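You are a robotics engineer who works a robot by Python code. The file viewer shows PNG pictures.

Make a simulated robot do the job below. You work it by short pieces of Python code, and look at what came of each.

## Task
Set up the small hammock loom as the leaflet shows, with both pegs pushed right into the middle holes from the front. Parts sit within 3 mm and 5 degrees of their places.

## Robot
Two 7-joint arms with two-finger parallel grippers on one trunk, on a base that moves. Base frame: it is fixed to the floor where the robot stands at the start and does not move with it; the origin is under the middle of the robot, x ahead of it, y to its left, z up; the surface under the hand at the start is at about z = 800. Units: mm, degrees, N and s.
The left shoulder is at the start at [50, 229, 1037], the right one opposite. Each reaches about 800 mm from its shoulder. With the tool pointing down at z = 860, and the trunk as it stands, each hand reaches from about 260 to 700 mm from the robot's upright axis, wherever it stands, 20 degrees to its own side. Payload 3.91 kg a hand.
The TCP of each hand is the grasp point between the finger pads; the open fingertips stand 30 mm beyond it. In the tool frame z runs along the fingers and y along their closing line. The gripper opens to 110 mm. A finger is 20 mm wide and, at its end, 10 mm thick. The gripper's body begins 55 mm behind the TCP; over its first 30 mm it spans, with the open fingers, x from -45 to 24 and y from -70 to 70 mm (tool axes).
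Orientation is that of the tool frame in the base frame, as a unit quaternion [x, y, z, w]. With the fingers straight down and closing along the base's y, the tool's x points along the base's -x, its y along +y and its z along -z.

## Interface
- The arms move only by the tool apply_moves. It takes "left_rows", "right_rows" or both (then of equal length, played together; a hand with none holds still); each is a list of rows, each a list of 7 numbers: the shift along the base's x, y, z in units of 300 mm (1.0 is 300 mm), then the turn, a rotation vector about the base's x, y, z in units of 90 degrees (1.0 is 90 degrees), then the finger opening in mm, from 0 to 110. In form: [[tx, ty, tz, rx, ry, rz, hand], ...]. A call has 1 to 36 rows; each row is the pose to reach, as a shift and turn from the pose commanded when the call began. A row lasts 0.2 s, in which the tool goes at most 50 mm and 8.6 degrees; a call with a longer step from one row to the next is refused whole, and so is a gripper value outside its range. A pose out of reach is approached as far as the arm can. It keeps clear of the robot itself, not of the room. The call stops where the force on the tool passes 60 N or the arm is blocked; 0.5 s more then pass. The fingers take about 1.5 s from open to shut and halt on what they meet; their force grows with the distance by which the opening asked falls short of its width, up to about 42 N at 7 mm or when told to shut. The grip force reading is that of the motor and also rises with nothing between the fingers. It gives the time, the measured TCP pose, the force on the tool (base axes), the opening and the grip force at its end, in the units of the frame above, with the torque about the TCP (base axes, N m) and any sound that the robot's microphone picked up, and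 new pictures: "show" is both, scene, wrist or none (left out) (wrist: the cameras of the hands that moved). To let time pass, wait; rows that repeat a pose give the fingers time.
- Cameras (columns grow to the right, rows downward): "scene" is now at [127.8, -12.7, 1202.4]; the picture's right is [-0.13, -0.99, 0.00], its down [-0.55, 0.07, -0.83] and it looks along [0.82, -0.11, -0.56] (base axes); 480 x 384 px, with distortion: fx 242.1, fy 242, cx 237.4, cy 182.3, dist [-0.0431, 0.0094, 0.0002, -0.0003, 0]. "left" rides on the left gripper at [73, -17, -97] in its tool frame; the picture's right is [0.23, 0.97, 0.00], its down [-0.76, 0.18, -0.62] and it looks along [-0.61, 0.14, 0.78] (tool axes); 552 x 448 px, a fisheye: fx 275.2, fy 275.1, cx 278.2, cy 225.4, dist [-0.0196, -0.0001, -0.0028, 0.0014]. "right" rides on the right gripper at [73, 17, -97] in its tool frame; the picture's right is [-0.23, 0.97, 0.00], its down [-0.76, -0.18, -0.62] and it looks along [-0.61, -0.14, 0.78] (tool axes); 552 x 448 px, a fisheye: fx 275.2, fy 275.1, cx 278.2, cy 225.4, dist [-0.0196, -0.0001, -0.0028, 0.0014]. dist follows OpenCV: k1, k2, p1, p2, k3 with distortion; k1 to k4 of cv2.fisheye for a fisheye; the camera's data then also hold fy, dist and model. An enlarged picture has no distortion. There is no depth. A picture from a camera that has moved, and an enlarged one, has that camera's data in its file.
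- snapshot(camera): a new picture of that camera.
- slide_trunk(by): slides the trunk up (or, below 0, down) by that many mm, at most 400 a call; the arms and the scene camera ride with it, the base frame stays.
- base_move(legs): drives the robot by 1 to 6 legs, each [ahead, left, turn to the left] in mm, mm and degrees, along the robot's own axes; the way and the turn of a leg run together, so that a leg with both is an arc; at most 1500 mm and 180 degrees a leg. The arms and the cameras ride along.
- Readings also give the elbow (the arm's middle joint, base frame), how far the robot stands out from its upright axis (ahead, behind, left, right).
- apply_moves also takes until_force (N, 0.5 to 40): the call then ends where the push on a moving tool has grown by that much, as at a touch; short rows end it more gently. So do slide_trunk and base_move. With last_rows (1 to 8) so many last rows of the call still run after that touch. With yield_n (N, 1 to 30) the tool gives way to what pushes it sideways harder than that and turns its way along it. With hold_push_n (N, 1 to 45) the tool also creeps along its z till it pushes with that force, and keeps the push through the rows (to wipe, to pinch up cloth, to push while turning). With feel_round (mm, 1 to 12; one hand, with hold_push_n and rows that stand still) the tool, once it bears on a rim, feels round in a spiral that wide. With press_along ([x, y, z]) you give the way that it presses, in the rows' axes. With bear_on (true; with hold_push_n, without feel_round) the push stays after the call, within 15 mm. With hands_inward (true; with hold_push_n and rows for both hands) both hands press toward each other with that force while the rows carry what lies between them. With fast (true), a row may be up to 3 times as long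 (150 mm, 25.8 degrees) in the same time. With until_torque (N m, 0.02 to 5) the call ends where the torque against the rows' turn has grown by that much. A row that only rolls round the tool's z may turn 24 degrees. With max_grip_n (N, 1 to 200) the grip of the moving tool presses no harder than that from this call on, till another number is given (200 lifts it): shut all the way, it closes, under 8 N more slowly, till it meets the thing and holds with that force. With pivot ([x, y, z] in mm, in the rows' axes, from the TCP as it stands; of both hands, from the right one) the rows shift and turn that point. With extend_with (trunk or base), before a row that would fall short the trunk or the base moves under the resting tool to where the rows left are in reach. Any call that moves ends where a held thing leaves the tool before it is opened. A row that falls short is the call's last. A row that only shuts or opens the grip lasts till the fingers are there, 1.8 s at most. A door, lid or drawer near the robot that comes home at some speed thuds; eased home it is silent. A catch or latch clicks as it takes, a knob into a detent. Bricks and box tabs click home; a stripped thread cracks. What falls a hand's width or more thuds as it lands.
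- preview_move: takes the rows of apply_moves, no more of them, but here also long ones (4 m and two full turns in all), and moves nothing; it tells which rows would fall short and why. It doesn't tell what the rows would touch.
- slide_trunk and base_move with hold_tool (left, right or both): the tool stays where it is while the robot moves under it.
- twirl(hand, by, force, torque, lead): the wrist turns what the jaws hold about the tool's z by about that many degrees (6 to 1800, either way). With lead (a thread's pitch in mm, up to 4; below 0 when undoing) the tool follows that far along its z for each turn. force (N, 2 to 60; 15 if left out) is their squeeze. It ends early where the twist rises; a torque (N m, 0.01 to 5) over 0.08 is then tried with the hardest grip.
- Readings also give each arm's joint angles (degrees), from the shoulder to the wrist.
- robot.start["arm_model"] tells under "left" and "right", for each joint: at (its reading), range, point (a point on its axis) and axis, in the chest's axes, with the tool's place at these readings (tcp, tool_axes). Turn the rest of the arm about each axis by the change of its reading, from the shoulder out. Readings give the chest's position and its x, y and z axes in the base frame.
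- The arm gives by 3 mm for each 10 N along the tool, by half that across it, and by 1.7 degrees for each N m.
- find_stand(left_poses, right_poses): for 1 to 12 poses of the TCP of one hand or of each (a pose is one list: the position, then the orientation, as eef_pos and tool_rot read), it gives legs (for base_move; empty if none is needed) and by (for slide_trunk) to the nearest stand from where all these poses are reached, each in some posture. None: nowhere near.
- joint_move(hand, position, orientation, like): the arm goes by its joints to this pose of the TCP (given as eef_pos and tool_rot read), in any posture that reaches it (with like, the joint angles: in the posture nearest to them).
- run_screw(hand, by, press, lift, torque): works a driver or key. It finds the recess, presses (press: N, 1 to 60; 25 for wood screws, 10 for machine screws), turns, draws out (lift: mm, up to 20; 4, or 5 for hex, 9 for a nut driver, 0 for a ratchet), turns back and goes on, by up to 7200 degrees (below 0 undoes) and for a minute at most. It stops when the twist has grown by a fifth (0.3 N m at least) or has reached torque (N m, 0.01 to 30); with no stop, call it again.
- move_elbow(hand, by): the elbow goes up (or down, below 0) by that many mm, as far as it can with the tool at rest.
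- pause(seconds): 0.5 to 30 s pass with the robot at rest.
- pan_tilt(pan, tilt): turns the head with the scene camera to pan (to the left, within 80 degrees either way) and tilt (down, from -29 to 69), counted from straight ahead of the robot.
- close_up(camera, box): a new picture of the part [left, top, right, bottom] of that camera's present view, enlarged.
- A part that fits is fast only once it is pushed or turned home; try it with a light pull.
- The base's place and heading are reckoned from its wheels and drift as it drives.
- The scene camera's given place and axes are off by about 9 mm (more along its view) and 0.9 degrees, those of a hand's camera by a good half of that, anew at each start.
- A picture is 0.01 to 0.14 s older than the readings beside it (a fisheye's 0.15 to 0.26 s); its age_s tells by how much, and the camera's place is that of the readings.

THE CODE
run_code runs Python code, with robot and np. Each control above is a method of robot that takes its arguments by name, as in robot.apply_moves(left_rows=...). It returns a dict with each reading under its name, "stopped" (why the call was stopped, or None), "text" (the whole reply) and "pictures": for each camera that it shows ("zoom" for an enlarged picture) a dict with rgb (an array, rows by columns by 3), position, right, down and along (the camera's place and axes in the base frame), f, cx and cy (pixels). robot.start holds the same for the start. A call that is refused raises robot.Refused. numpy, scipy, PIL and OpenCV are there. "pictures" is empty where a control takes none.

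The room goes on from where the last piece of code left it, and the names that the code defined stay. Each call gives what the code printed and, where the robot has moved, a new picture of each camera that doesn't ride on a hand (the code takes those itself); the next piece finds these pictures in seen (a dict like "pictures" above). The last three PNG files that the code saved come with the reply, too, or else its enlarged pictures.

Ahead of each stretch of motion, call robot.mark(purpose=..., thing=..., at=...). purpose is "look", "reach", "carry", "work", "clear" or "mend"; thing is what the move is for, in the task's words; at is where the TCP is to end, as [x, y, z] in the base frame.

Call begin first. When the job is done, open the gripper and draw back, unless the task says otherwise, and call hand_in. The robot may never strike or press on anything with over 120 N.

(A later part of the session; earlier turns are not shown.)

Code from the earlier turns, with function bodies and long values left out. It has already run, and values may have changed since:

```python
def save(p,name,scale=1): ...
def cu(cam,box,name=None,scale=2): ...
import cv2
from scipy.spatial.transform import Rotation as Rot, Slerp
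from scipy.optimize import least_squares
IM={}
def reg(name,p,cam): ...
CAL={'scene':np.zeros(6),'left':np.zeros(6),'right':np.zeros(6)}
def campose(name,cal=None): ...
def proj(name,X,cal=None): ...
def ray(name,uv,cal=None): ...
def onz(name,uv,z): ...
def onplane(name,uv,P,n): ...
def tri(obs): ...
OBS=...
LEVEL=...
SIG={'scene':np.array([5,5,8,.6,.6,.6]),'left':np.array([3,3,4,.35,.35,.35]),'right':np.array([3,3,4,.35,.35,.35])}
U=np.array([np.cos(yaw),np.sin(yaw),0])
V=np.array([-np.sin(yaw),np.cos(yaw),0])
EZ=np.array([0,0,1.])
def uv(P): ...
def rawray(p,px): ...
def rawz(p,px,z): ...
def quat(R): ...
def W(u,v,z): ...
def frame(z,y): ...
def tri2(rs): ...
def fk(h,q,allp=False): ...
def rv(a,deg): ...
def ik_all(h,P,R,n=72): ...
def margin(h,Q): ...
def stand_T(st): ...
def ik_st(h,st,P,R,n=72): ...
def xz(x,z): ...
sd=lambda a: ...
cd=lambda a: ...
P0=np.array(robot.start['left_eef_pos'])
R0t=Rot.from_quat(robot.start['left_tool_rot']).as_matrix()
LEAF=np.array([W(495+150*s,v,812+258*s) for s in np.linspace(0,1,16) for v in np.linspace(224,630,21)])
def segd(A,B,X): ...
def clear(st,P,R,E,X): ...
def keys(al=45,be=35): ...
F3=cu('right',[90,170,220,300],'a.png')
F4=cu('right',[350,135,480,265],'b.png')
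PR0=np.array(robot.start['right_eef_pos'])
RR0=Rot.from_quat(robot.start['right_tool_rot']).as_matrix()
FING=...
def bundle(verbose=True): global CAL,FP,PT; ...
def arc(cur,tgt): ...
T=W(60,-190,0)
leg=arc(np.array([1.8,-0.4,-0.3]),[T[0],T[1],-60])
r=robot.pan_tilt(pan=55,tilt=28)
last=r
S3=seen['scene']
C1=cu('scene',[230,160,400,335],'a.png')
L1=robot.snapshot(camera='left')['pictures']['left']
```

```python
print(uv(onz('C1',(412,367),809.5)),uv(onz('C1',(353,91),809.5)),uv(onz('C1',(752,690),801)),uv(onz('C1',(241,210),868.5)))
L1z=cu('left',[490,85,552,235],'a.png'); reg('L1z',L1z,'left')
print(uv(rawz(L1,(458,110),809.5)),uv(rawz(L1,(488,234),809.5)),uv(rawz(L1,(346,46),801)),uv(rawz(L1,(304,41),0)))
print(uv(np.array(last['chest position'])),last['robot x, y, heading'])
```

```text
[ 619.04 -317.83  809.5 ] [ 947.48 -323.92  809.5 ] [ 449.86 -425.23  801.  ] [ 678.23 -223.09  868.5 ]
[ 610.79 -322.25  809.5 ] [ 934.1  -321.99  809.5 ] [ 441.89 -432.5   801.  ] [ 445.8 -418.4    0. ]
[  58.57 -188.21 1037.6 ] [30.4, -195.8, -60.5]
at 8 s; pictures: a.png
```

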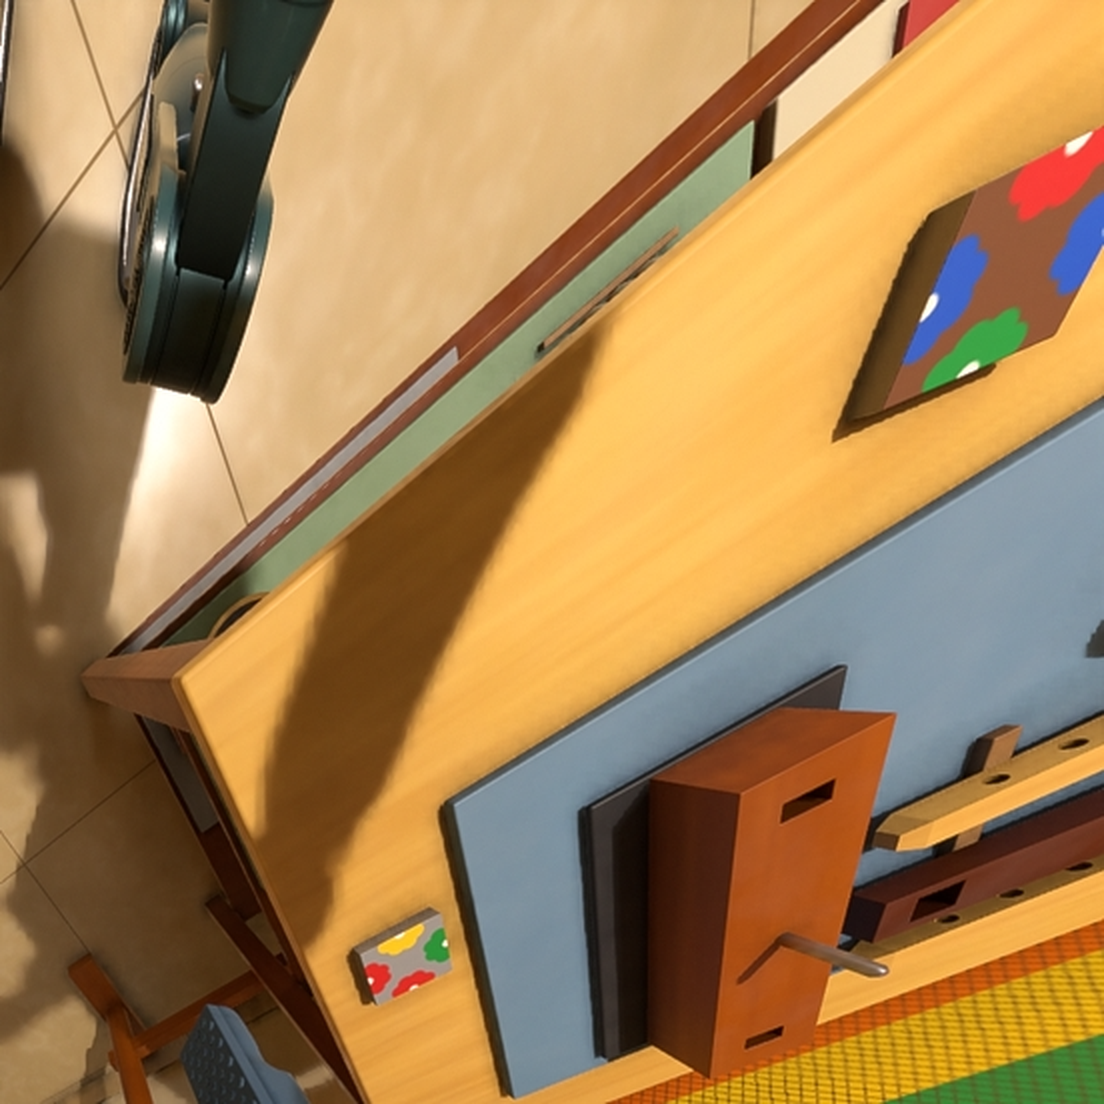

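```python
print('knee',uv(onz('L1z',(215,402),400)),uv(onz('L1z',(240,345),400)),'shelf',uv(onz('L1z',(300,482),150)),uv(onz('L1z',(300,510),480)),'top',uv(onz('L1z',(320,565),801)))
print(uv(onz('L1z',(738,793),868.5)),uv(onz('L1z',(895,712),868.5)))
from scipy.interpolate import PchipInterpolator
CMD={}
def pose(r,h='left'): return np.array(r[h+'_eef_pos']),Rot.from_quat(r[h+'_tool_rot']).as_matrix()
def sync(r,hands=('left','right')):
    for h in hands:
        P,R=pose(r,h); CMD[h]=[P,R,CMD.get(h,[0,0,110])[2]]
sync(last)
def path(start,wps,step=40,rstep=7.5,blend=0.35,nmin=1):
    """waypoints (P,R,open) -> poses on a rounded polyline, eased at both ends"""
    pts=[start]+[list(w) for w in wps]
    L=[max(np.linalg.norm(b[0]-a[0])/step,np.degrees(Rot.from_matrix(b[1]@a[1].T).magnitude())/rstep,1e-3) for a,b in zip(pts,pts[1:])]
    s=np.r_[0,np.cumsum(L)]; q=[quat(p[1]) for p in pts]
    for i in range(1,len(q)):
        if q[i]@q[i-1]<0: q[i]=-q[i]
    X=np.array([np.r_[p[0],qq,p[2]] for p,qq in zip(pts,q)])
    lin=lambda t:np.array([np.interp(t,s,X[:,j]) for j in range(8)])
    def f(t):
        for i in range(1,len(s)-1):
            b=blend*min(L[i-1],L[i])
            if b>0 and abs(t-s[i])<b:
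                w=(t-s[i]+b)/(2*b); return (1-w)**2*lin(s[i]-b)+2*w*(1-w)*X[i]+w*w*lin(s[i]+b)
        return lin(t)
    n=max(nmin,int(np.ceil(s[-1]+(1 if s[-1]>1.5 else 0)))); w=np.ones(n)
    if n>2: w[0]=w[-1]=0.5
    out=[]
    for t in np.cumsum(w)/w.sum()*s[-1]:
        x=f(t); out.append((x[:3],Rot.from_quat(x[3:7]).as_matrix(),float(np.clip(x[7],0,110))))
    return out
def rows(start,poses): return [[float(v) for v in np.r_[(P-start[0])/300,np.degrees(Rot.from_matrix(R@start[1].T).as_rotvec())/90,g]] for P,R,g in poses]
def rep(r,h='left'):
    P,R=pose(r,h); B=np.array([U,V,EZ])
    print('t',r['time_s'],'stopped',r['stopped'],'| tcp',uv(P),'x',B@R[:,0],'z',B@R[:,2],'| F',B@np.array(r[h+'_wrist_force']),'M',B@np.array(r[h+'_moment']),'w',r[h+'_width'],r[h+'_finger_force'])
    print('   q',r[h+'_joint angles'],'elbow',uv(np.array(r[h+'_elbow'])),'chest',uv(np.array(r['chest position'])))
    for k in r:
        if k not in robot.start and k!='text': print('  ',k,':',r[k])
def go(wps,h='left',hold=0,step=40,rstep=7.5,blend=0.35,nmin=1,check=True,**kw):
    global last
    ps=path(CMD[h],wps,step,rstep,blend,nmin); ps+= [ps[-1]]*hold; rw=rows(CMD[h],ps)
    if check:
        pv=robot.preview_move(**{h+'_rows':rw})
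        if 'fall short' in pv['text'] and 'no row' not in pv['text'].lower(): print('NOT MOVED:',pv['text']); raise RuntimeError('preview')
    r=robot.apply_moves(**{h+'_rows':rw},**kw); last=r
    CMD[h]=list(ps[-1])
    if r['stopped']: sync(r,(h,))
    rep(r,h); return r
def mark(p,t,at): robot.mark(purpose=p,thing=t,at=[float(x) for x in at])
print(robot.preview_move(left_rows=[[-0.1,0,-0.1,0,0,0,110]])['text'])
```

```text
knee [ 344.45 -231.82  400.  ] [ 328.45 -199.66  400.  ] shelf [462.44 -83.41 150.  ] [ 456.86 -223.31  480.  ] top [ 453.01 -349.19  801.  ]
[ 674.26 -222.9   868.5 ] [ 675.15 -162.85  868.5 ]
every row is in reach
at 8 s; pictures: scene
```

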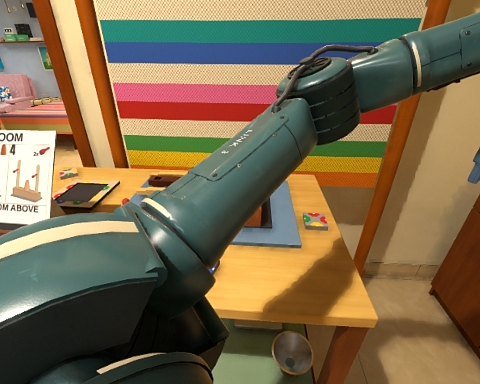

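```python
mark('reach','far post',W(921,39,841))
hd=last['robot x, y, heading'][2]; d=rv(EZ,-hd)@W(85,-5,0)
r=robot.base_move(legs=[[float(d[0]),float(d[1]),0]]); rep(r); print(r['robot x, y, heading'])
r=robot.slide_trunk(by=85); rep(r); last=r; sync(r)
def chest(r=None):
    r=r or last; return np.array(r['chest position']),np.array(r['chest axes']).T
def sols(P,R,h='left',n=24,dz=0):
    o,Rc=chest(); o=o+dz*EZ; Q,E=ik_all(h,Rc.T@(P-o),Rc.T@R,n); return Q,E@Rc.T+o
Rp=xz(V,V-EZ)
Q,E=sols(W(890,0,980),Rp)
for q,e in zip(Q,E):
    if q[5]<0: print(q.round(),uv(e).round())
```

```text
t 9.5 stopped None | tcp [ 528.81 -554.12 1082.9 ] x [-0.63  0.78 -0.  ] z [ 0. -0. -1.] | F [ 0.28  0.15 -0.4 ] M [ 0.01 -0.03  0.01] w 110.0 0.0
   q [112.1, 12.4, -81.1, 59.4, -77.4, 112.2, -128.7] elbow [ 569.17 -279.7  1154.9 ] chest [ 144.6  -193.39 1037.6 ]
[107.7, -216.9, -60.5]
t 11.1 stopped None | tcp [ 529.24 -553.04 1168.3 ] x [-0.63  0.78 -0.  ] z [ 0. -0. -1.] | F [ 0.36 -0.34  0.2 ] M [ 0.01  0.01 -0.03] w 110.0 0.1
   q [112.0, 12.4, -81.0, 59.6, -77.5, 112.2, -128.6] elbow [ 572.69 -279.51 1239.4 ] chest [ 144.6  -193.39 1122.8 ]
[ 113.   76. -124.   64.   63. -109.  -57.] [ 640.   30. 1149.]
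[126.  33. 144.  64. 144. -66. -67.] [ 627. -142. 1260.]
[121.  27. 134.  64. 160. -62. -75.] [ 624. -178. 1248.]
[  99.   16.  103.   64. -149.  -64. -102.] [ 617. -250. 1163.]
[  91.   15.   93.   64. -134.  -69. -109.] [ 616. -256. 1126.]
[  83.   15.   82.   64. -120.  -75. -114.] [ 615. -253. 1088.]
[  75.   17.   71.   64. -107.  -83. -117.] [ 616. -241. 1052.]
[  67.   20.   61.   64.  -94.  -91. -119.] [ 617. -219. 1021.]
[  60.   24.   51.   64.  -81.  -99. -118.] [ 619. -190.  997.]
[  54.   30.   41.   64.  -68. -107. -116.] [ 622. -156.  980.]
[  48.   36.   31.   64.  -54. -114. -112.] [ 625. -119.  973.]
[ -49.  110.   26.   64.   76. -102.  -54.] [ 640.   17. 1185.]
[-43. 117.   8.  64.  89. -94. -53.] [ 639.   -5. 1216.]
[-42. 125.  -5.  64. 102. -86. -54.] [ 636.  -33. 1240.]
[-45. 133. -16.  64. 115. -78. -56.] [ 634.  -68. 1257.]
[-49. 140. -26.  64. 129. -71. -61.] [ 631. -105. 1263.]
[-54. 147. -36.  64. 144. -66. -67.] [ 627. -142. 1260.]
at 11 s; pictures: scene
```

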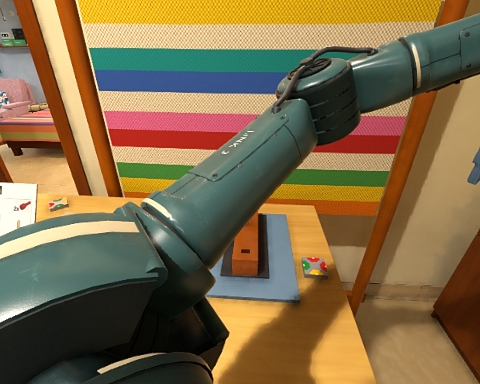

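```python
Pa=W(900,5,945); Ra=xz(V,0.14*U+0.68*V-0.72*EZ)
Q,E=sols(Pa,Ra)
for q,e in zip(Q,E):
    if q[5]<0 and q[1]<90: print(q.round(),uv(e).round())
like=np.array([50,35,40,60,-60,-100,-110.]); qt=Q[np.argmin(np.abs(Q-like).sum(1))]
o,Rc=chest(); q0=np.array(last['left_joint angles'])
for s in np.linspace(0,1,9):
    P,RT,pts,_=fk('left',q0+(qt-q0)*s,True); print(s,uv(o+Rc@P).round(),uv(o+Rc@pts[3]).round(),uv(o+Rc@pts[5]).round())
print(qt)
```

```text
[  33.   74.  -22.   70.   30. -113.  -59.] [ 626.   45. 1053.]
[  57.   80.  -58.   70.   45. -107.  -52.] [ 630.   52. 1094.]
[ 109.   80. -121.   70.   59. -101.  -46.] [ 633.   48. 1135.]
[126.  34. 144.  70. 139. -52. -54.] [ 630. -141. 1257.]
[119.  27. 135.  70. 157. -48. -63.] [ 626. -180. 1243.]
[ 105.   17.  116.   70. -162.  -47.  -87.] [ 617. -241. 1188.]
[  96.   14.  106.   70. -143.  -51.  -97.] [ 613. -258. 1150.]
[  88.   13.   95.   70. -126.  -57. -105.] [ 609. -265. 1110.]
[  79.   13.   85.   70. -112.  -65. -110.] [ 606. -262. 1068.]
[  71.   14.   74.   70.  -99.  -73. -112.] [ 604. -247. 1029.]
[  62.   17.   64.   70.  -86.  -82. -113.] [ 603. -224.  995.]
[  55.   22.   54.   70.  -74.  -91. -111.] [ 603. -192.  969.]
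[  47.   27.   45.   70.  -62.  -99. -108.] [ 604. -154.  951.]
[  41.   33.   36.   70.  -49. -106. -103.] [ 607. -114.  943.]
[  36.   41.   27.   70.  -34. -112.  -96.] [610. -72. 947.]
0.0 [ 529. -553. 1168.] [ 569. -279. 1241.] [ 528. -553. 1358.]
0.125 [ 488. -632. 1209.] [ 584. -280. 1204.] [ 558. -537. 1359.]
0.25 [ 504. -669. 1309.] [ 597. -277. 1167.] [ 603. -512. 1353.]
0.375 [ 604. -644. 1409.] [ 608. -268. 1128.] [ 660. -478. 1337.]
0.5 [ 764. -554. 1446.] [ 615. -254. 1089.] [ 723. -432. 1306.]
0.625 [ 919. -409. 1389.] [ 618. -236. 1051.] [ 782. -373. 1262.]
0.75 [1006. -242. 1252.] [ 618. -212. 1014.] [ 832. -301. 1206.]
0.875 [ 994.  -92. 1085.] [ 613. -185.  981.] [ 863. -217. 1144.]
1.0 [900.   5. 945.] [ 604. -154.  951.] [ 873. -124. 1082.]
[  47.49   27.     45.03   70.21  -61.9   -98.69 -107.85]
at 11 s; pictures: none, as the robot has not moved
```

```python
mark('reach','far post',W(921,39,841))
try:
    r=robot.joint_move(hand='left',position=[float(x) for x in Pa],orientation=[float(x) for x in quat(Ra)],like=[52,24,50,70,-69,-94,-110]); last=r; sync(r); rep(r)
    L2=robot.snapshot(camera='left')['pictures']['left']; save(L2,'l.png',2)
except robot.Refused as e: print(e)
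```

```text
t 17.4 stopped None | tcp [901.35   6.15 945.6 ] x [-0.13  0.73  0.67] z [ 0.14  0.68 -0.72] | F [-0.71 -0.02  0.2 ] M [ 0.03  0.01 -0.01] w 110.0 0.0
   q [50.9, 24.2, 49.5, 70.2, -68.2, -94.7, -109.8] elbow [ 602.79 -174.61  956.4 ] chest [ 145.6  -193.93 1120.8 ]
at 17 s; pictures: scene, l.png
```

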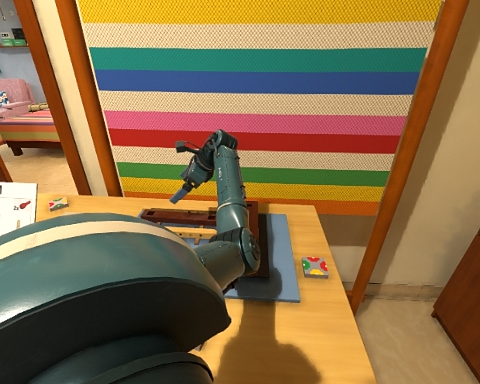

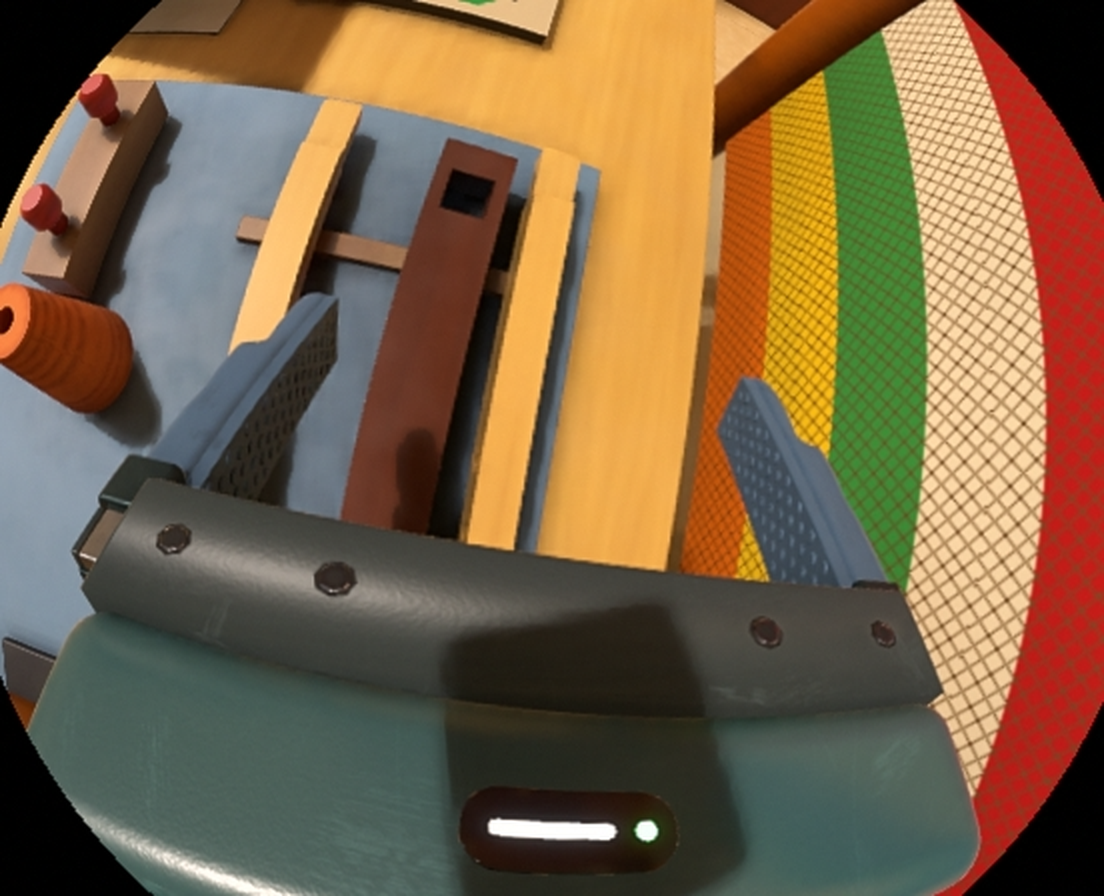

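```python
EPOCH={n:0 for n in IM}; EPOCH['C1']=EPOCH['L1z']=-1; TP={}
def Z(name,cam,box,file=None):
    p=cu(cam,box,file); reg(name,p,cam); EPOCH[name]=1; TP[name]=pose(last); return p
Z('a1','left',[165,60,375,270],'a.png')
Z('a2','left',[105,35,215,145],'b.png')
Z('a3','left',[0,30,150,210],'c.png')
```

```text
at 17 s; pictures: a.png, b.png, c.png
```

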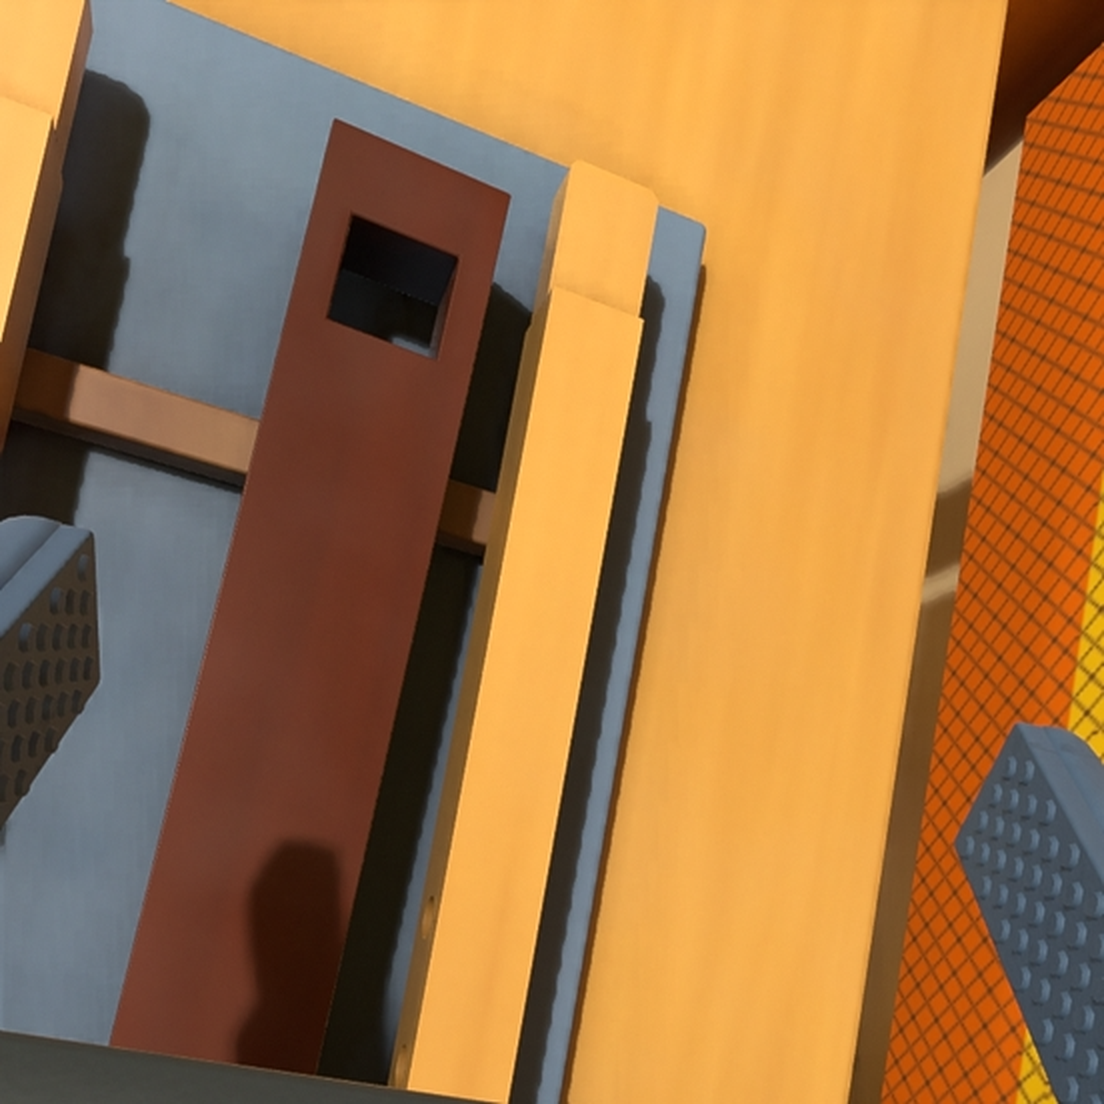

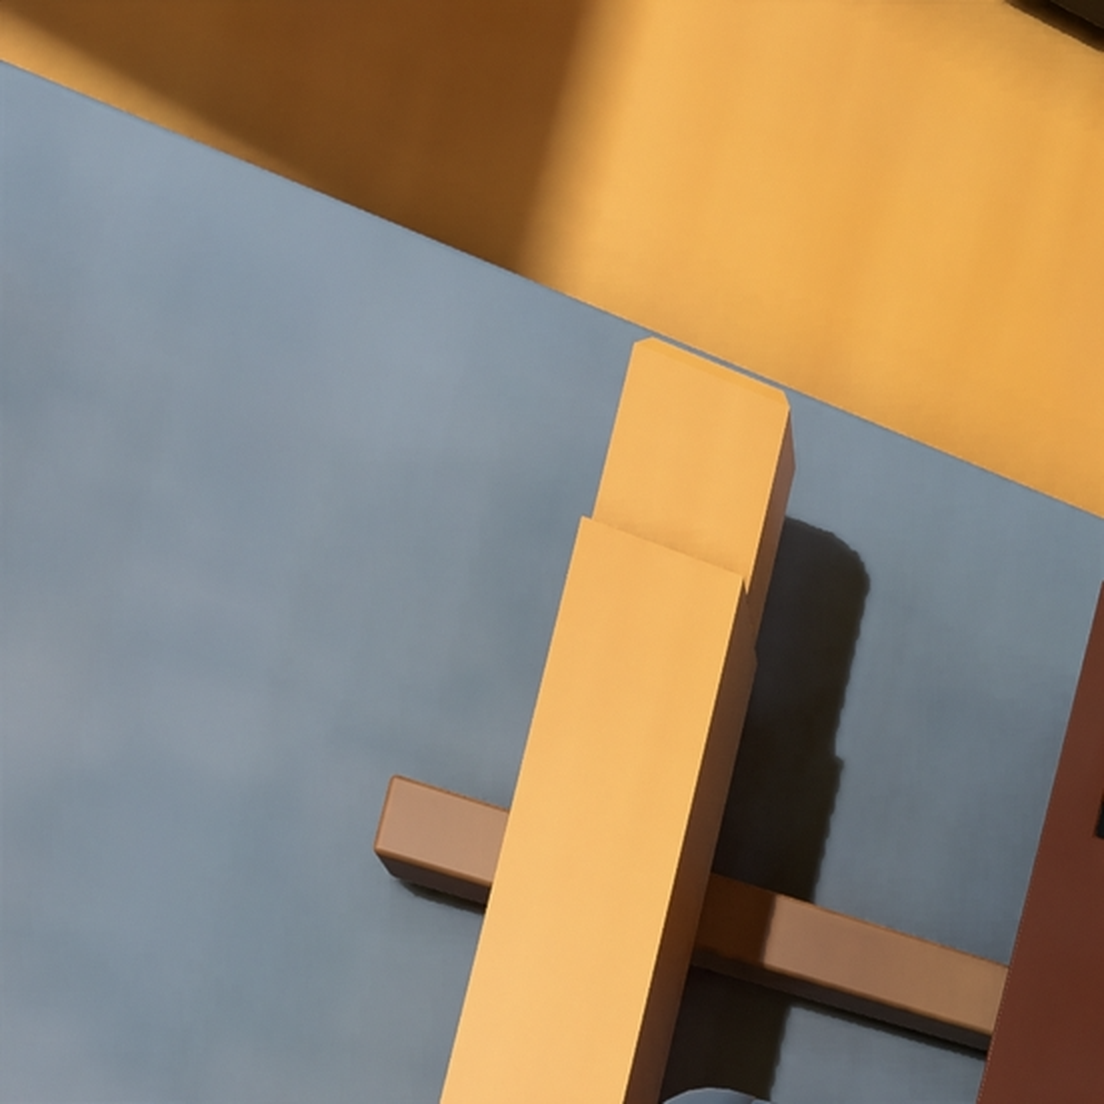

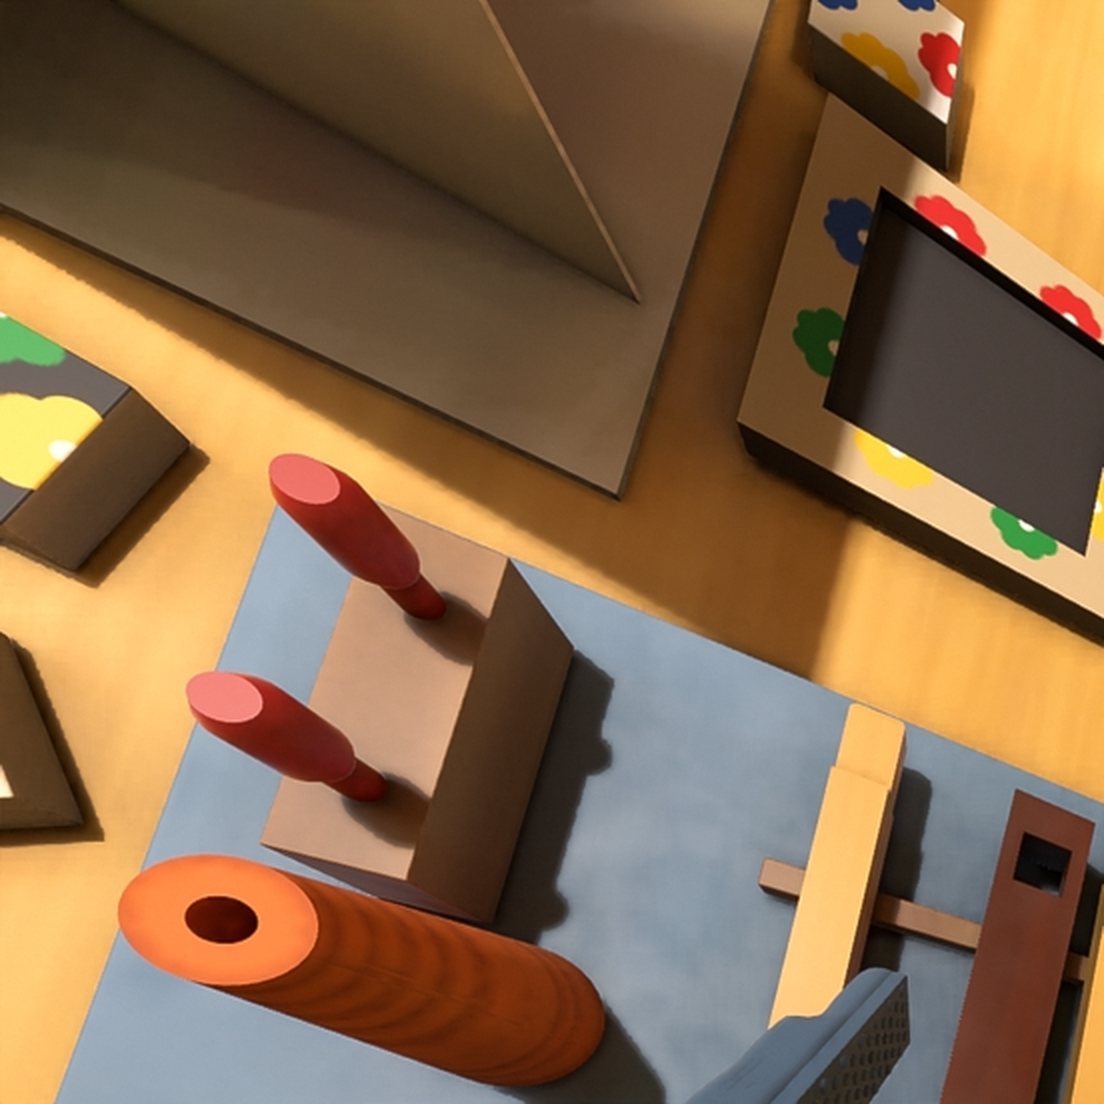

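```python
Z('s1','scene',[135,125,275,250],'a.png')
Z('s2','scene',[135,190,215,254],'b.png')
```

```text
at 17 s; pictures: a.png, b.png
```

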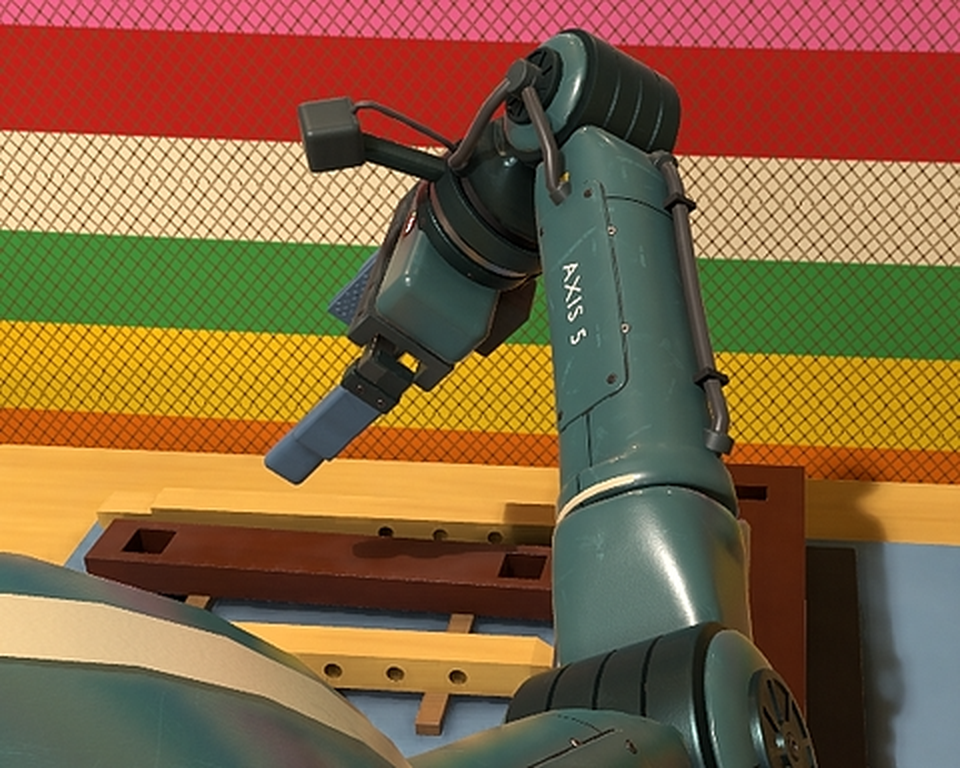

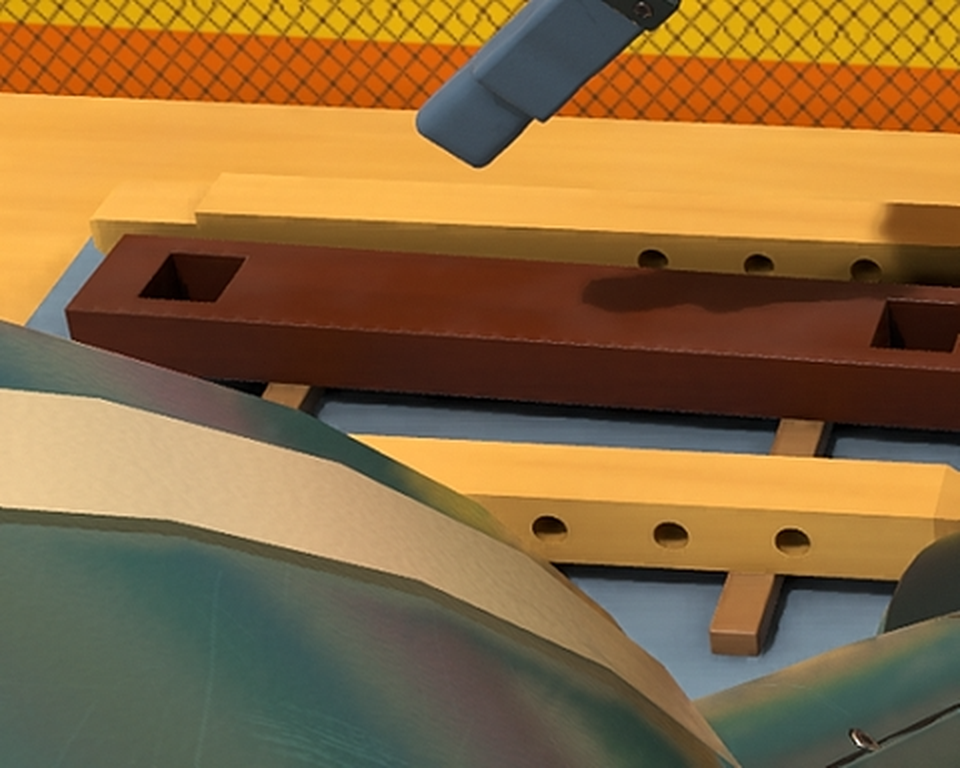

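```python
def add(n,**kw): OBS.setdefault(n,{}).update(kw)
add('bar_nl',a1=(335,119),A1=(240,223),s2=(65,309)); add('bar_fl',a1=(510,195),A1=(261,170),s2=(124,235))
add('bh_nl',a1=(352,213),A1=(303,213),s2=(137,298)); add('bh_fl',a1=(459,257),A1=(314,182),s2=(171,254))
add('bh_fr',a1=(438,359),A1=(389,184),s2=(247,257)); add('bh_nr',a1=(327,317),A1=(380,216),s2=(215,302))
add('bh2_fl',s2=(889,299),A2=(528,325)); add('bh2_nl',s2=(870,347),A2=(529,358))
add('p2s_tn',a1=(552,288),A1=(319,153),s2=(195,212)); add('p2s_tf',a1=(643,319),A1=(326,126),s2=(221,173))
add('h1',s2=(792,542)); add('h2',s2=(671,535)); add('railR1',s2=(710,632)); add('railR2',s2=(757,635))
add('h3',s2=(549,529),RZ2=(732,505))
add('p1s_tn',a2=(582,516)); OBS['p1s_tn'].pop('B1'); add('p1s_tf',a2=(742,574)); add('railL',a2=(394,775))
add('pegL',a3=(305,479)); add('pegR',a3=(225,697)); add('cone',a3=(222,919),A1=(708,314),B1=(562,322)); add('ph_tfl',a3=(510,558))
add('ph_tnr',a3=(260,843),A1=(576,590)); add('ph_tfr',a3=(408,882),A1=(577,520))
LEVEL[1]+=['p2s_tn','p2s_tf']; LEVEL.append(['bar_nl','bar_fl','bh_nl','bh_fl','bh_fr','bh_nr','bh2_fl','bh2_nl']); LEVEL.append(['ph_tnl','ph_tfl','ph_tnr','ph_tfr'])
_NOM={}
def nom(name):
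    if name not in _NOM or _NOM[name][2] is not IM[name][0]:
        p,c=IM[name]; R=np.array([p['right'],p['down'],p['along']]).T; a,_,b=np.linalg.svd(R); _NOM[name]=(np.array(p['position']),a@b,p)
    return _NOM[name][:2]
def pkey(name): return IM[name][1]+str(np.round(IM[name][0]['position'],1))
def rod(e): return cv2.Rodrigues(np.radians(np.array(e,float)))[0]
PIV=W(800,-100,850)
def campose(name,cal=None):
    cal=cal or CAL; o,R=nom(name); e=cal[IM[name][1]]
    o=o+R@e[:3]; R=R@rod(e[3:])
    k=pkey(name)
    if k in cal: o=o+cal[k][:3]; R=rod(cal[k][3:])@R
    if EPOCH[name]==0 and 'ep0' in cal:
        Q=rod(cal['ep0'][3:]); o=PIV+Q@(o-PIV)+cal['ep0'][:3]; R=Q@R
    return o,R
CAL['ep0']=np.zeros(6); SIG['ep0']=np.array([20,20,1,.1,.1,2])
def bundle(verbose=True,show=None):
    global CAL,PT,FP
    names=list(OBS); ims=sorted({im for n in names for im in OBS[n]})
    for im in ims:
        if pkey(im) not in CAL: CAL[pkey(im)]=np.zeros(6); SIG[pkey(im)]=np.array([.5,.5,.5,.12,.12,.12])
    cams=list(CAL); nc=6*len(cams)
    x0=np.r_[np.concatenate([CAL[c] for c in cams]),np.concatenate([tri(OBS[n]) for n in names]),FP]
    idx={im:[i for i,n in enumerate(names) if im in OBS[n]] for im in ims}; ob={im:np.array([OBS[names[i]][im] for i in idx[im]],float) for im in ims}
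    lv=[[names.index(n) for n in g] for g in LEVEL]
    def res(x):
        cal={c:x[6*i:6*i+6] for i,c in enumerate(cams)}; P=x[nc:-3].reshape(-1,3); r=[cal[c]/SIG[c] for c in cams]; w,dy,t=x[-3:]
        r.append((x[-3:]-[10,0,30])/[.5,.4,.7])
        for im in ims: r.append(((proj(im,P[idx[im]],cal)-ob[im])/1.5).ravel())
        for g in lv: z=P[g,2]; r.append((z-z.mean())/0.2)
        c0={c:cal[c] for c in ('left','right','scene')}
        for im,p,s,y,Pt,Rt in FING: r.append((proj(im,Pt+Rt@np.array([s*w,y+np.sign(y)*dy,t]),c0)-p)/3)
        return np.concatenate(r)
    s=least_squares(res,x0,loss='soft_l1',max_nfev=25,x_scale='jac'); x=s.x
    CAL={c:x[6*i:6*i+6] for i,c in enumerate(cams)}; PT=dict(zip(names,x[nc:-3].reshape(-1,3))); FP=x[-3:]
    for c in CAL: print(c,CAL[c])
    print(FP,s.cost)
    if verbose:
        for n in (show or names): print(n,uv(PT[n]),np.array([np.linalg.norm(proj(im,PT[n])-p) for im,p in OBS[n].items()]))
bundle()
zt=PT['p2s_tn'][2]
for p in [(407,1088),(510,1100),(317,1070),(110,1045)]: print(uv(onz('a1',p,zt)))
for p in [(634,344),(652,337),(783,390),(790,407)]: print(uv(onz('a2',p,zt-4)))
```

```text
scene [-7.6   8.06  2.81  0.03  0.09  0.  ]
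left [3.86 2.04 3.11 0.08 0.13 0.44]
right [ 4.29 -1.04  0.72  0.41 -0.57  0.01]
ep0 [-0.76 -3.12 -0.68 -0.02 -0.01 -0.48]
scene[ 127.8  -12.7 1202.4] [ 0.16 -0.    0.01 -0.04 -0.03 -0.05]
scene[ 123.5   37.8 1209. ] [-0.11  0.03 -0.03  0.04  0.    0.01]
right[ 323.1 -299.7 1254. ] [ 0.01  0.03 -0.07 -0.04  0.05 -0.01]
left[ 448.8   55.7 1181.7] [-0.06 -0.06 -0.05  0.03  0.03  0.05]
left[ 848.2 -150.7 1060.2] [ 0.09  0.03  0.18  0.03  0.04 -0.05]
scene[ 227.5 -250.  1296.8] [-0.09 -0.04 -0.03 -0.01  0.04  0.03]
[ 9.43  0.25 30.02] 34.287997390152555
TNL [ 673.76 -162.4   867.52] [0.35 0.61 0.79]
TNR [ 673.37 -222.09  867.56] [1.   1.25 1.13]
BNL [ 673.59 -162.71  816.41] [1.54 0.47 0.56]
BNR [ 672.91 -222.57  816.56] [1.38 0.56 0.37]
m1nl [ 695.35 -182.    867.53] [0.72 0.49 0.83]
m1nr [ 695.1  -203.07  867.57] [1.06 0.44 0.37]
m1fl [ 707.92 -182.41  867.63] [0.39 0.64 1.14]
m1fr [ 707.64 -203.27  867.67] [0.54 1.07 2.19]
pintop [ 797.77 -191.93  918.76] [0.58 0.55]
p1s_tn [800.47 129.02 834.87] [1.57 0.29 0.46]
p1s_tf [820.39 129.02 835.  ] [1.19 0.45 0.64 0.32]
p1s_bn [801.32 129.17 814.57] [0.67 0.79 0.7 ]
p1h_tn [798.71 -96.3  834.8 ] [0.61 2.08 0.16 3.69]
p1h_bn [798.91 -96.7  814.66] [1.5  1.5  1.24 3.75]
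p1h_tf [818.74 -96.76 834.98] [1.52 0.82 0.92 0.9 ]
h1 [799.09 -61.22 825.08] [0.53 0.58 0.36 0.69 0.77]
h2 [799.54 -31.27 825.02] [0.79 0.19 0.76 0.61 0.7 ]
ph_tnl [674.88 156.21 838.78] [1.1  0.48 0.81 0.86]
ph_tfl [704.53 156.07 838.69] [0.6  0.49 1.05 0.84]
ph_bnl [674.96 156.37 807.64] [1.65 0.55 0.6  1.58]
ph_bnr [673.63  46.23 807.66] [1.01 1.14 2.34]
pegL [689.53 131.15 870.52] [0.7  0.26 0.44 1.53]
pegR [688.87  70.82 870.58] [0.51 0.62 0.36]
railL [779.43  95.63 814.5 ] [0.41 0.3  0.24]
railR1 [777.81 -44.73 814.52] [2.5  1.07 0.25]
railR2 [777.62 -56.16 814.54] [0.66 0.35 0.24]
bar_nl [867.1  148.   834.84] [0.04 0.31 0.34]
bar_fl [902.49 146.57 834.79] [0.44 0.59 0.69]
bh_nl [873.34 130.98 834.89] [0.49 0.76 0.32]
bh_fl [894.65 130.17 834.79] [0.32 0.38 1.28]
bh_fr [894.13 108.5  834.83] [0.26 0.43 0.19]
bh_nr [872.4  109.21 834.93] [1.24 1.19 1.15]
bh2_fl [886.42 -70.46 834.83] [0.15 0.25]
bh2_nl [864.99 -69.05 834.83] [0.3  0.44]
p2s_tn [914.2  130.88 834.92] [0.78 0.85 0.44]
p2s_tf [934.28 131.23 834.9 ] [0.06 0.4  0.2 ]
h3 [801.93  -0.03 823.02] [0.51 0.37]
cone [714.4   16.09 887.62] [0.5  0.64 1.57]
ph_tnr [673.39  45.23 838.73] [4.66 1.91]
ph_tfr [703.39  45.78 838.73] [0.32 0.25]
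[912.35 -32.36 834.92]
[932.89 -32.23 834.92]
[895.13 -31.1  834.92]
[859.11 -31.25 834.92]
[800.86 158.06 830.92]
[802.75 160.05 830.92]
[819.71 160.05 830.92]
[821.01 158.01 830.92]
at 17 s; pictures: none, as the robot has not moved
```

```python
AL=42
V2=rv(EZ,-0.57)@V
Rp2=xz(V2,sd(AL)*V2-cd(AL)*EZ); Pg2=W(923.2,31,848.1)
mark('reach','far post',Pg2)
r=go([(Pg2+22*EZ,Rp2,25)],step=14,hold=1)
Z('b1','left',[170,60,370,260],'a.png')
Z('b2','scene',[140,170,240,250],'b.png')
```

```text
t 19.5 stopped None | tcp [922.29  30.03 869.8 ] x [0.01 0.75 0.66] z [ 0.    0.66 -0.75] | F [ 0.71 -0.59 -0.5 ] M [-0.03 -0.01  0.02] w 25.4 0.0
   q [52.4, 32.9, 52.4, 45.5, -66.5, -91.3, -103.6] elbow [ 626.27 -136.2   980.1 ] chest [ 145.72 -194.01 1120.8 ]
   left joints allow a turn about the tool's z of : [70.0, -270.0]
at 19 s; pictures: scene, a.png, b.png
```

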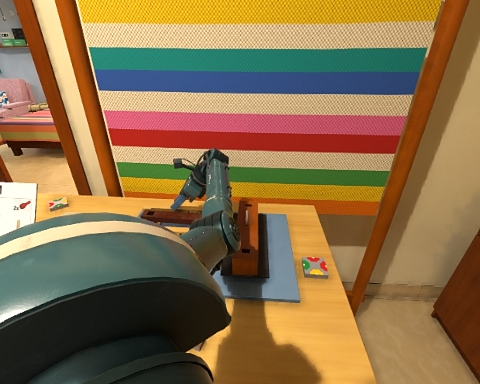

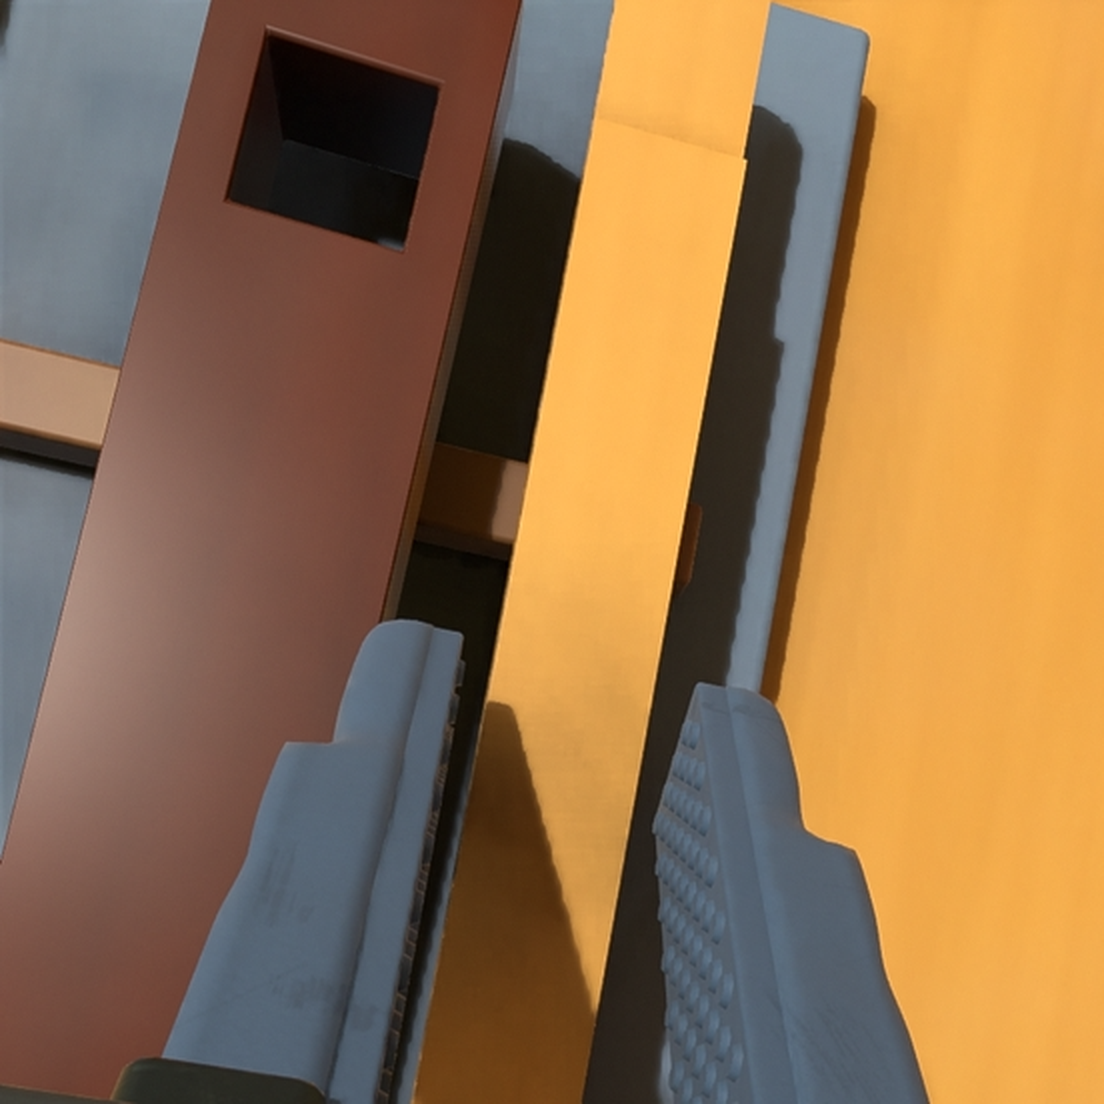

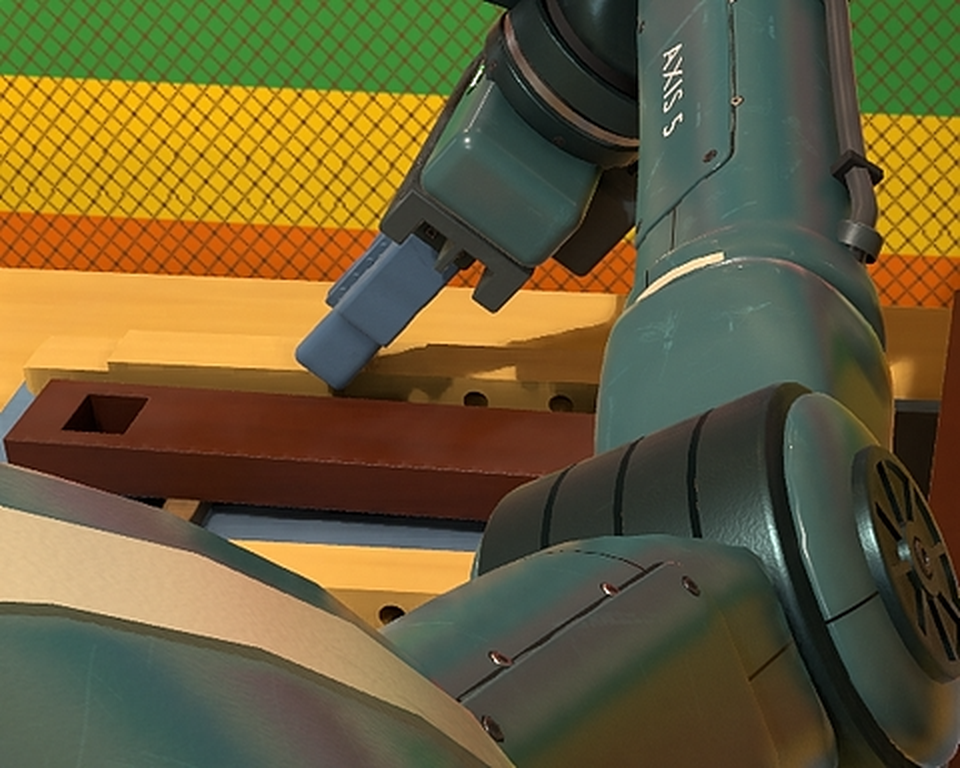

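```python
add('bh_nl',b1=(266,26)); add('bh_fl',b1=(444,83)); add('bh_fr',b1=(403,253)); add('bh_nr',b1=(224,200)); add('p2s_tn',b1=(593,116)); add('p2s_tf',b1=(747,160))
Pt,Rt=TP['b1']; FING+=[('b1',(463,632),1,-12.7,Pt,Rt),('b1',(695,684),1,12.7,Pt,Rt)]
bundle(show=['bh_nl','bh_fr','p2s_tn','p2s_tf'])
zt=PT['p2s_tn'][2]
for p in [(489,700),(655,700),(430,1000),(600,1000),(381,620)]: print(uv(onz('b1',p,zt)),(onz('b1',p,zt)-Pt)@Rt)
for p in [(463,632),(695,684),(365,640),(778,710)]: print(uv(onplane('b1',p,Pt+9.4*Rt[:,0],Rt[:,0])))
```

```text
scene [-7.65  8.29  3.19  0.1   0.11  0.01]
left [ 3.63  1.89  3.19 -0.    0.17  0.41]
right [ 4.26 -1.2   0.78  0.35 -0.56  0.02]
ep0 [-0.57 -3.29 -0.37 -0.03 -0.   -0.55]
scene[ 127.8  -12.7 1202.4] [ 0.14 -0.01 -0.   -0.03 -0.03 -0.04]
scene[ 123.5   37.8 1209. ] [-0.11  0.01 -0.04  0.02  0.    0.  ]
right[ 323.1 -299.7 1254. ] [ 0.07  0.05 -0.07 -0.03  0.04 -0.01]
left[ 448.8   55.7 1181.7] [-0.1  -0.05  0.02  0.    0.03  0.02]
left[ 848.2 -150.7 1060.2] [ 0.29 -0.12  1.13  0.08  0.   -0.12]
scene[ 227.5 -250.  1296.8] [-0.05 -0.01 -0.02  0.    0.03  0.03]
left[ 897.5 -129.   990.4] [-0.22  0.14 -0.5  -0.05  0.02  0.05]
[ 9.49  0.21 30.02] 48.1119498001991
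bh_nl [873.85 130.91 835.93] [0.75 1.19 1.22 2.34]
bh_fr [894.55 107.95 835.78] [1.81 0.59 0.95 2.59]
p2s_tn [914.66 130.79 835.94] [1.75 0.55 0.69 1.4 ]
p2s_tf [934.96 130.85 835.81] [0.98 0.47 0.42 1.01]
[914.12  54.98 835.94] [-3.77 -8.33 41.86]
[934.46  59.06 835.94] [-0.61 11.98 44.65]
[913.22  17.63 835.94] [-31.76  -8.98  17.12]
[933.69  20.95 835.94] [-29.17  11.47  19.41]
[899.68  62.05 835.94] [  1.45 -22.82  46.48]
[909.72  57.96 852.5 ]
[935.93  57.32 853.02]
[899.98  53.67 857.43]
[945.39  55.88 854.57]
at 19 s; pictures: none, as the robot has not moved
```

```python
Pg2=W(924.9,31.5,849.0)
mark('reach','far post',Pg2)
r=go([(Pg2+16*EZ,Rp2,25),(Pg2,Rp2,25)],step=6,until_force=6)
if not r['stopped']:
    r=go([(Pg2,Rp2,0)])
Z('c1','left',[160,10,390,240],'a.png')
Z('c2','scene',[140,170,240,250],'b.png')
```

```text
t 20.8 stopped None | tcp [923.8   30.08 848.1 ] x [0.   0.75 0.66] z [ 0.    0.66 -0.75] | F [-0.15  0.89 -0.2 ] M [ 0.   -0.01  0.04] w 25.4 0.0
   q [51.6, 33.5, 52.8, 41.8, -65.8, -89.2, -100.5] elbow [ 626.78 -130.75  974.4 ] chest [ 145.62 -194.03 1120.9 ]
   left joints allow a turn about the tool's z of : [70.0, -270.0]
t 21.4 stopped None | tcp [923.8   30.08 848.1 ] x [0.   0.75 0.66] z [ 0.    0.66 -0.75] | F [ 0.31 -0.05  0.7 ] M [ 0.   -0.02 -0.02] w 19.7 41.6
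   q [51.5, 33.5, 52.8, 41.8, -65.8, -89.2, -100.5] elbow [ 626.78 -130.75  974.4 ] chest [ 145.62 -194.03 1120.9 ]
   left_mean force : [-0.13, 0.01, 0.1]
   right_mean force : [0.18, -0.08, -0.03]
   left joints allow a turn about the tool's z of : [70.0, -270.0]
at 21 s; pictures: scene, a.png, b.png
```

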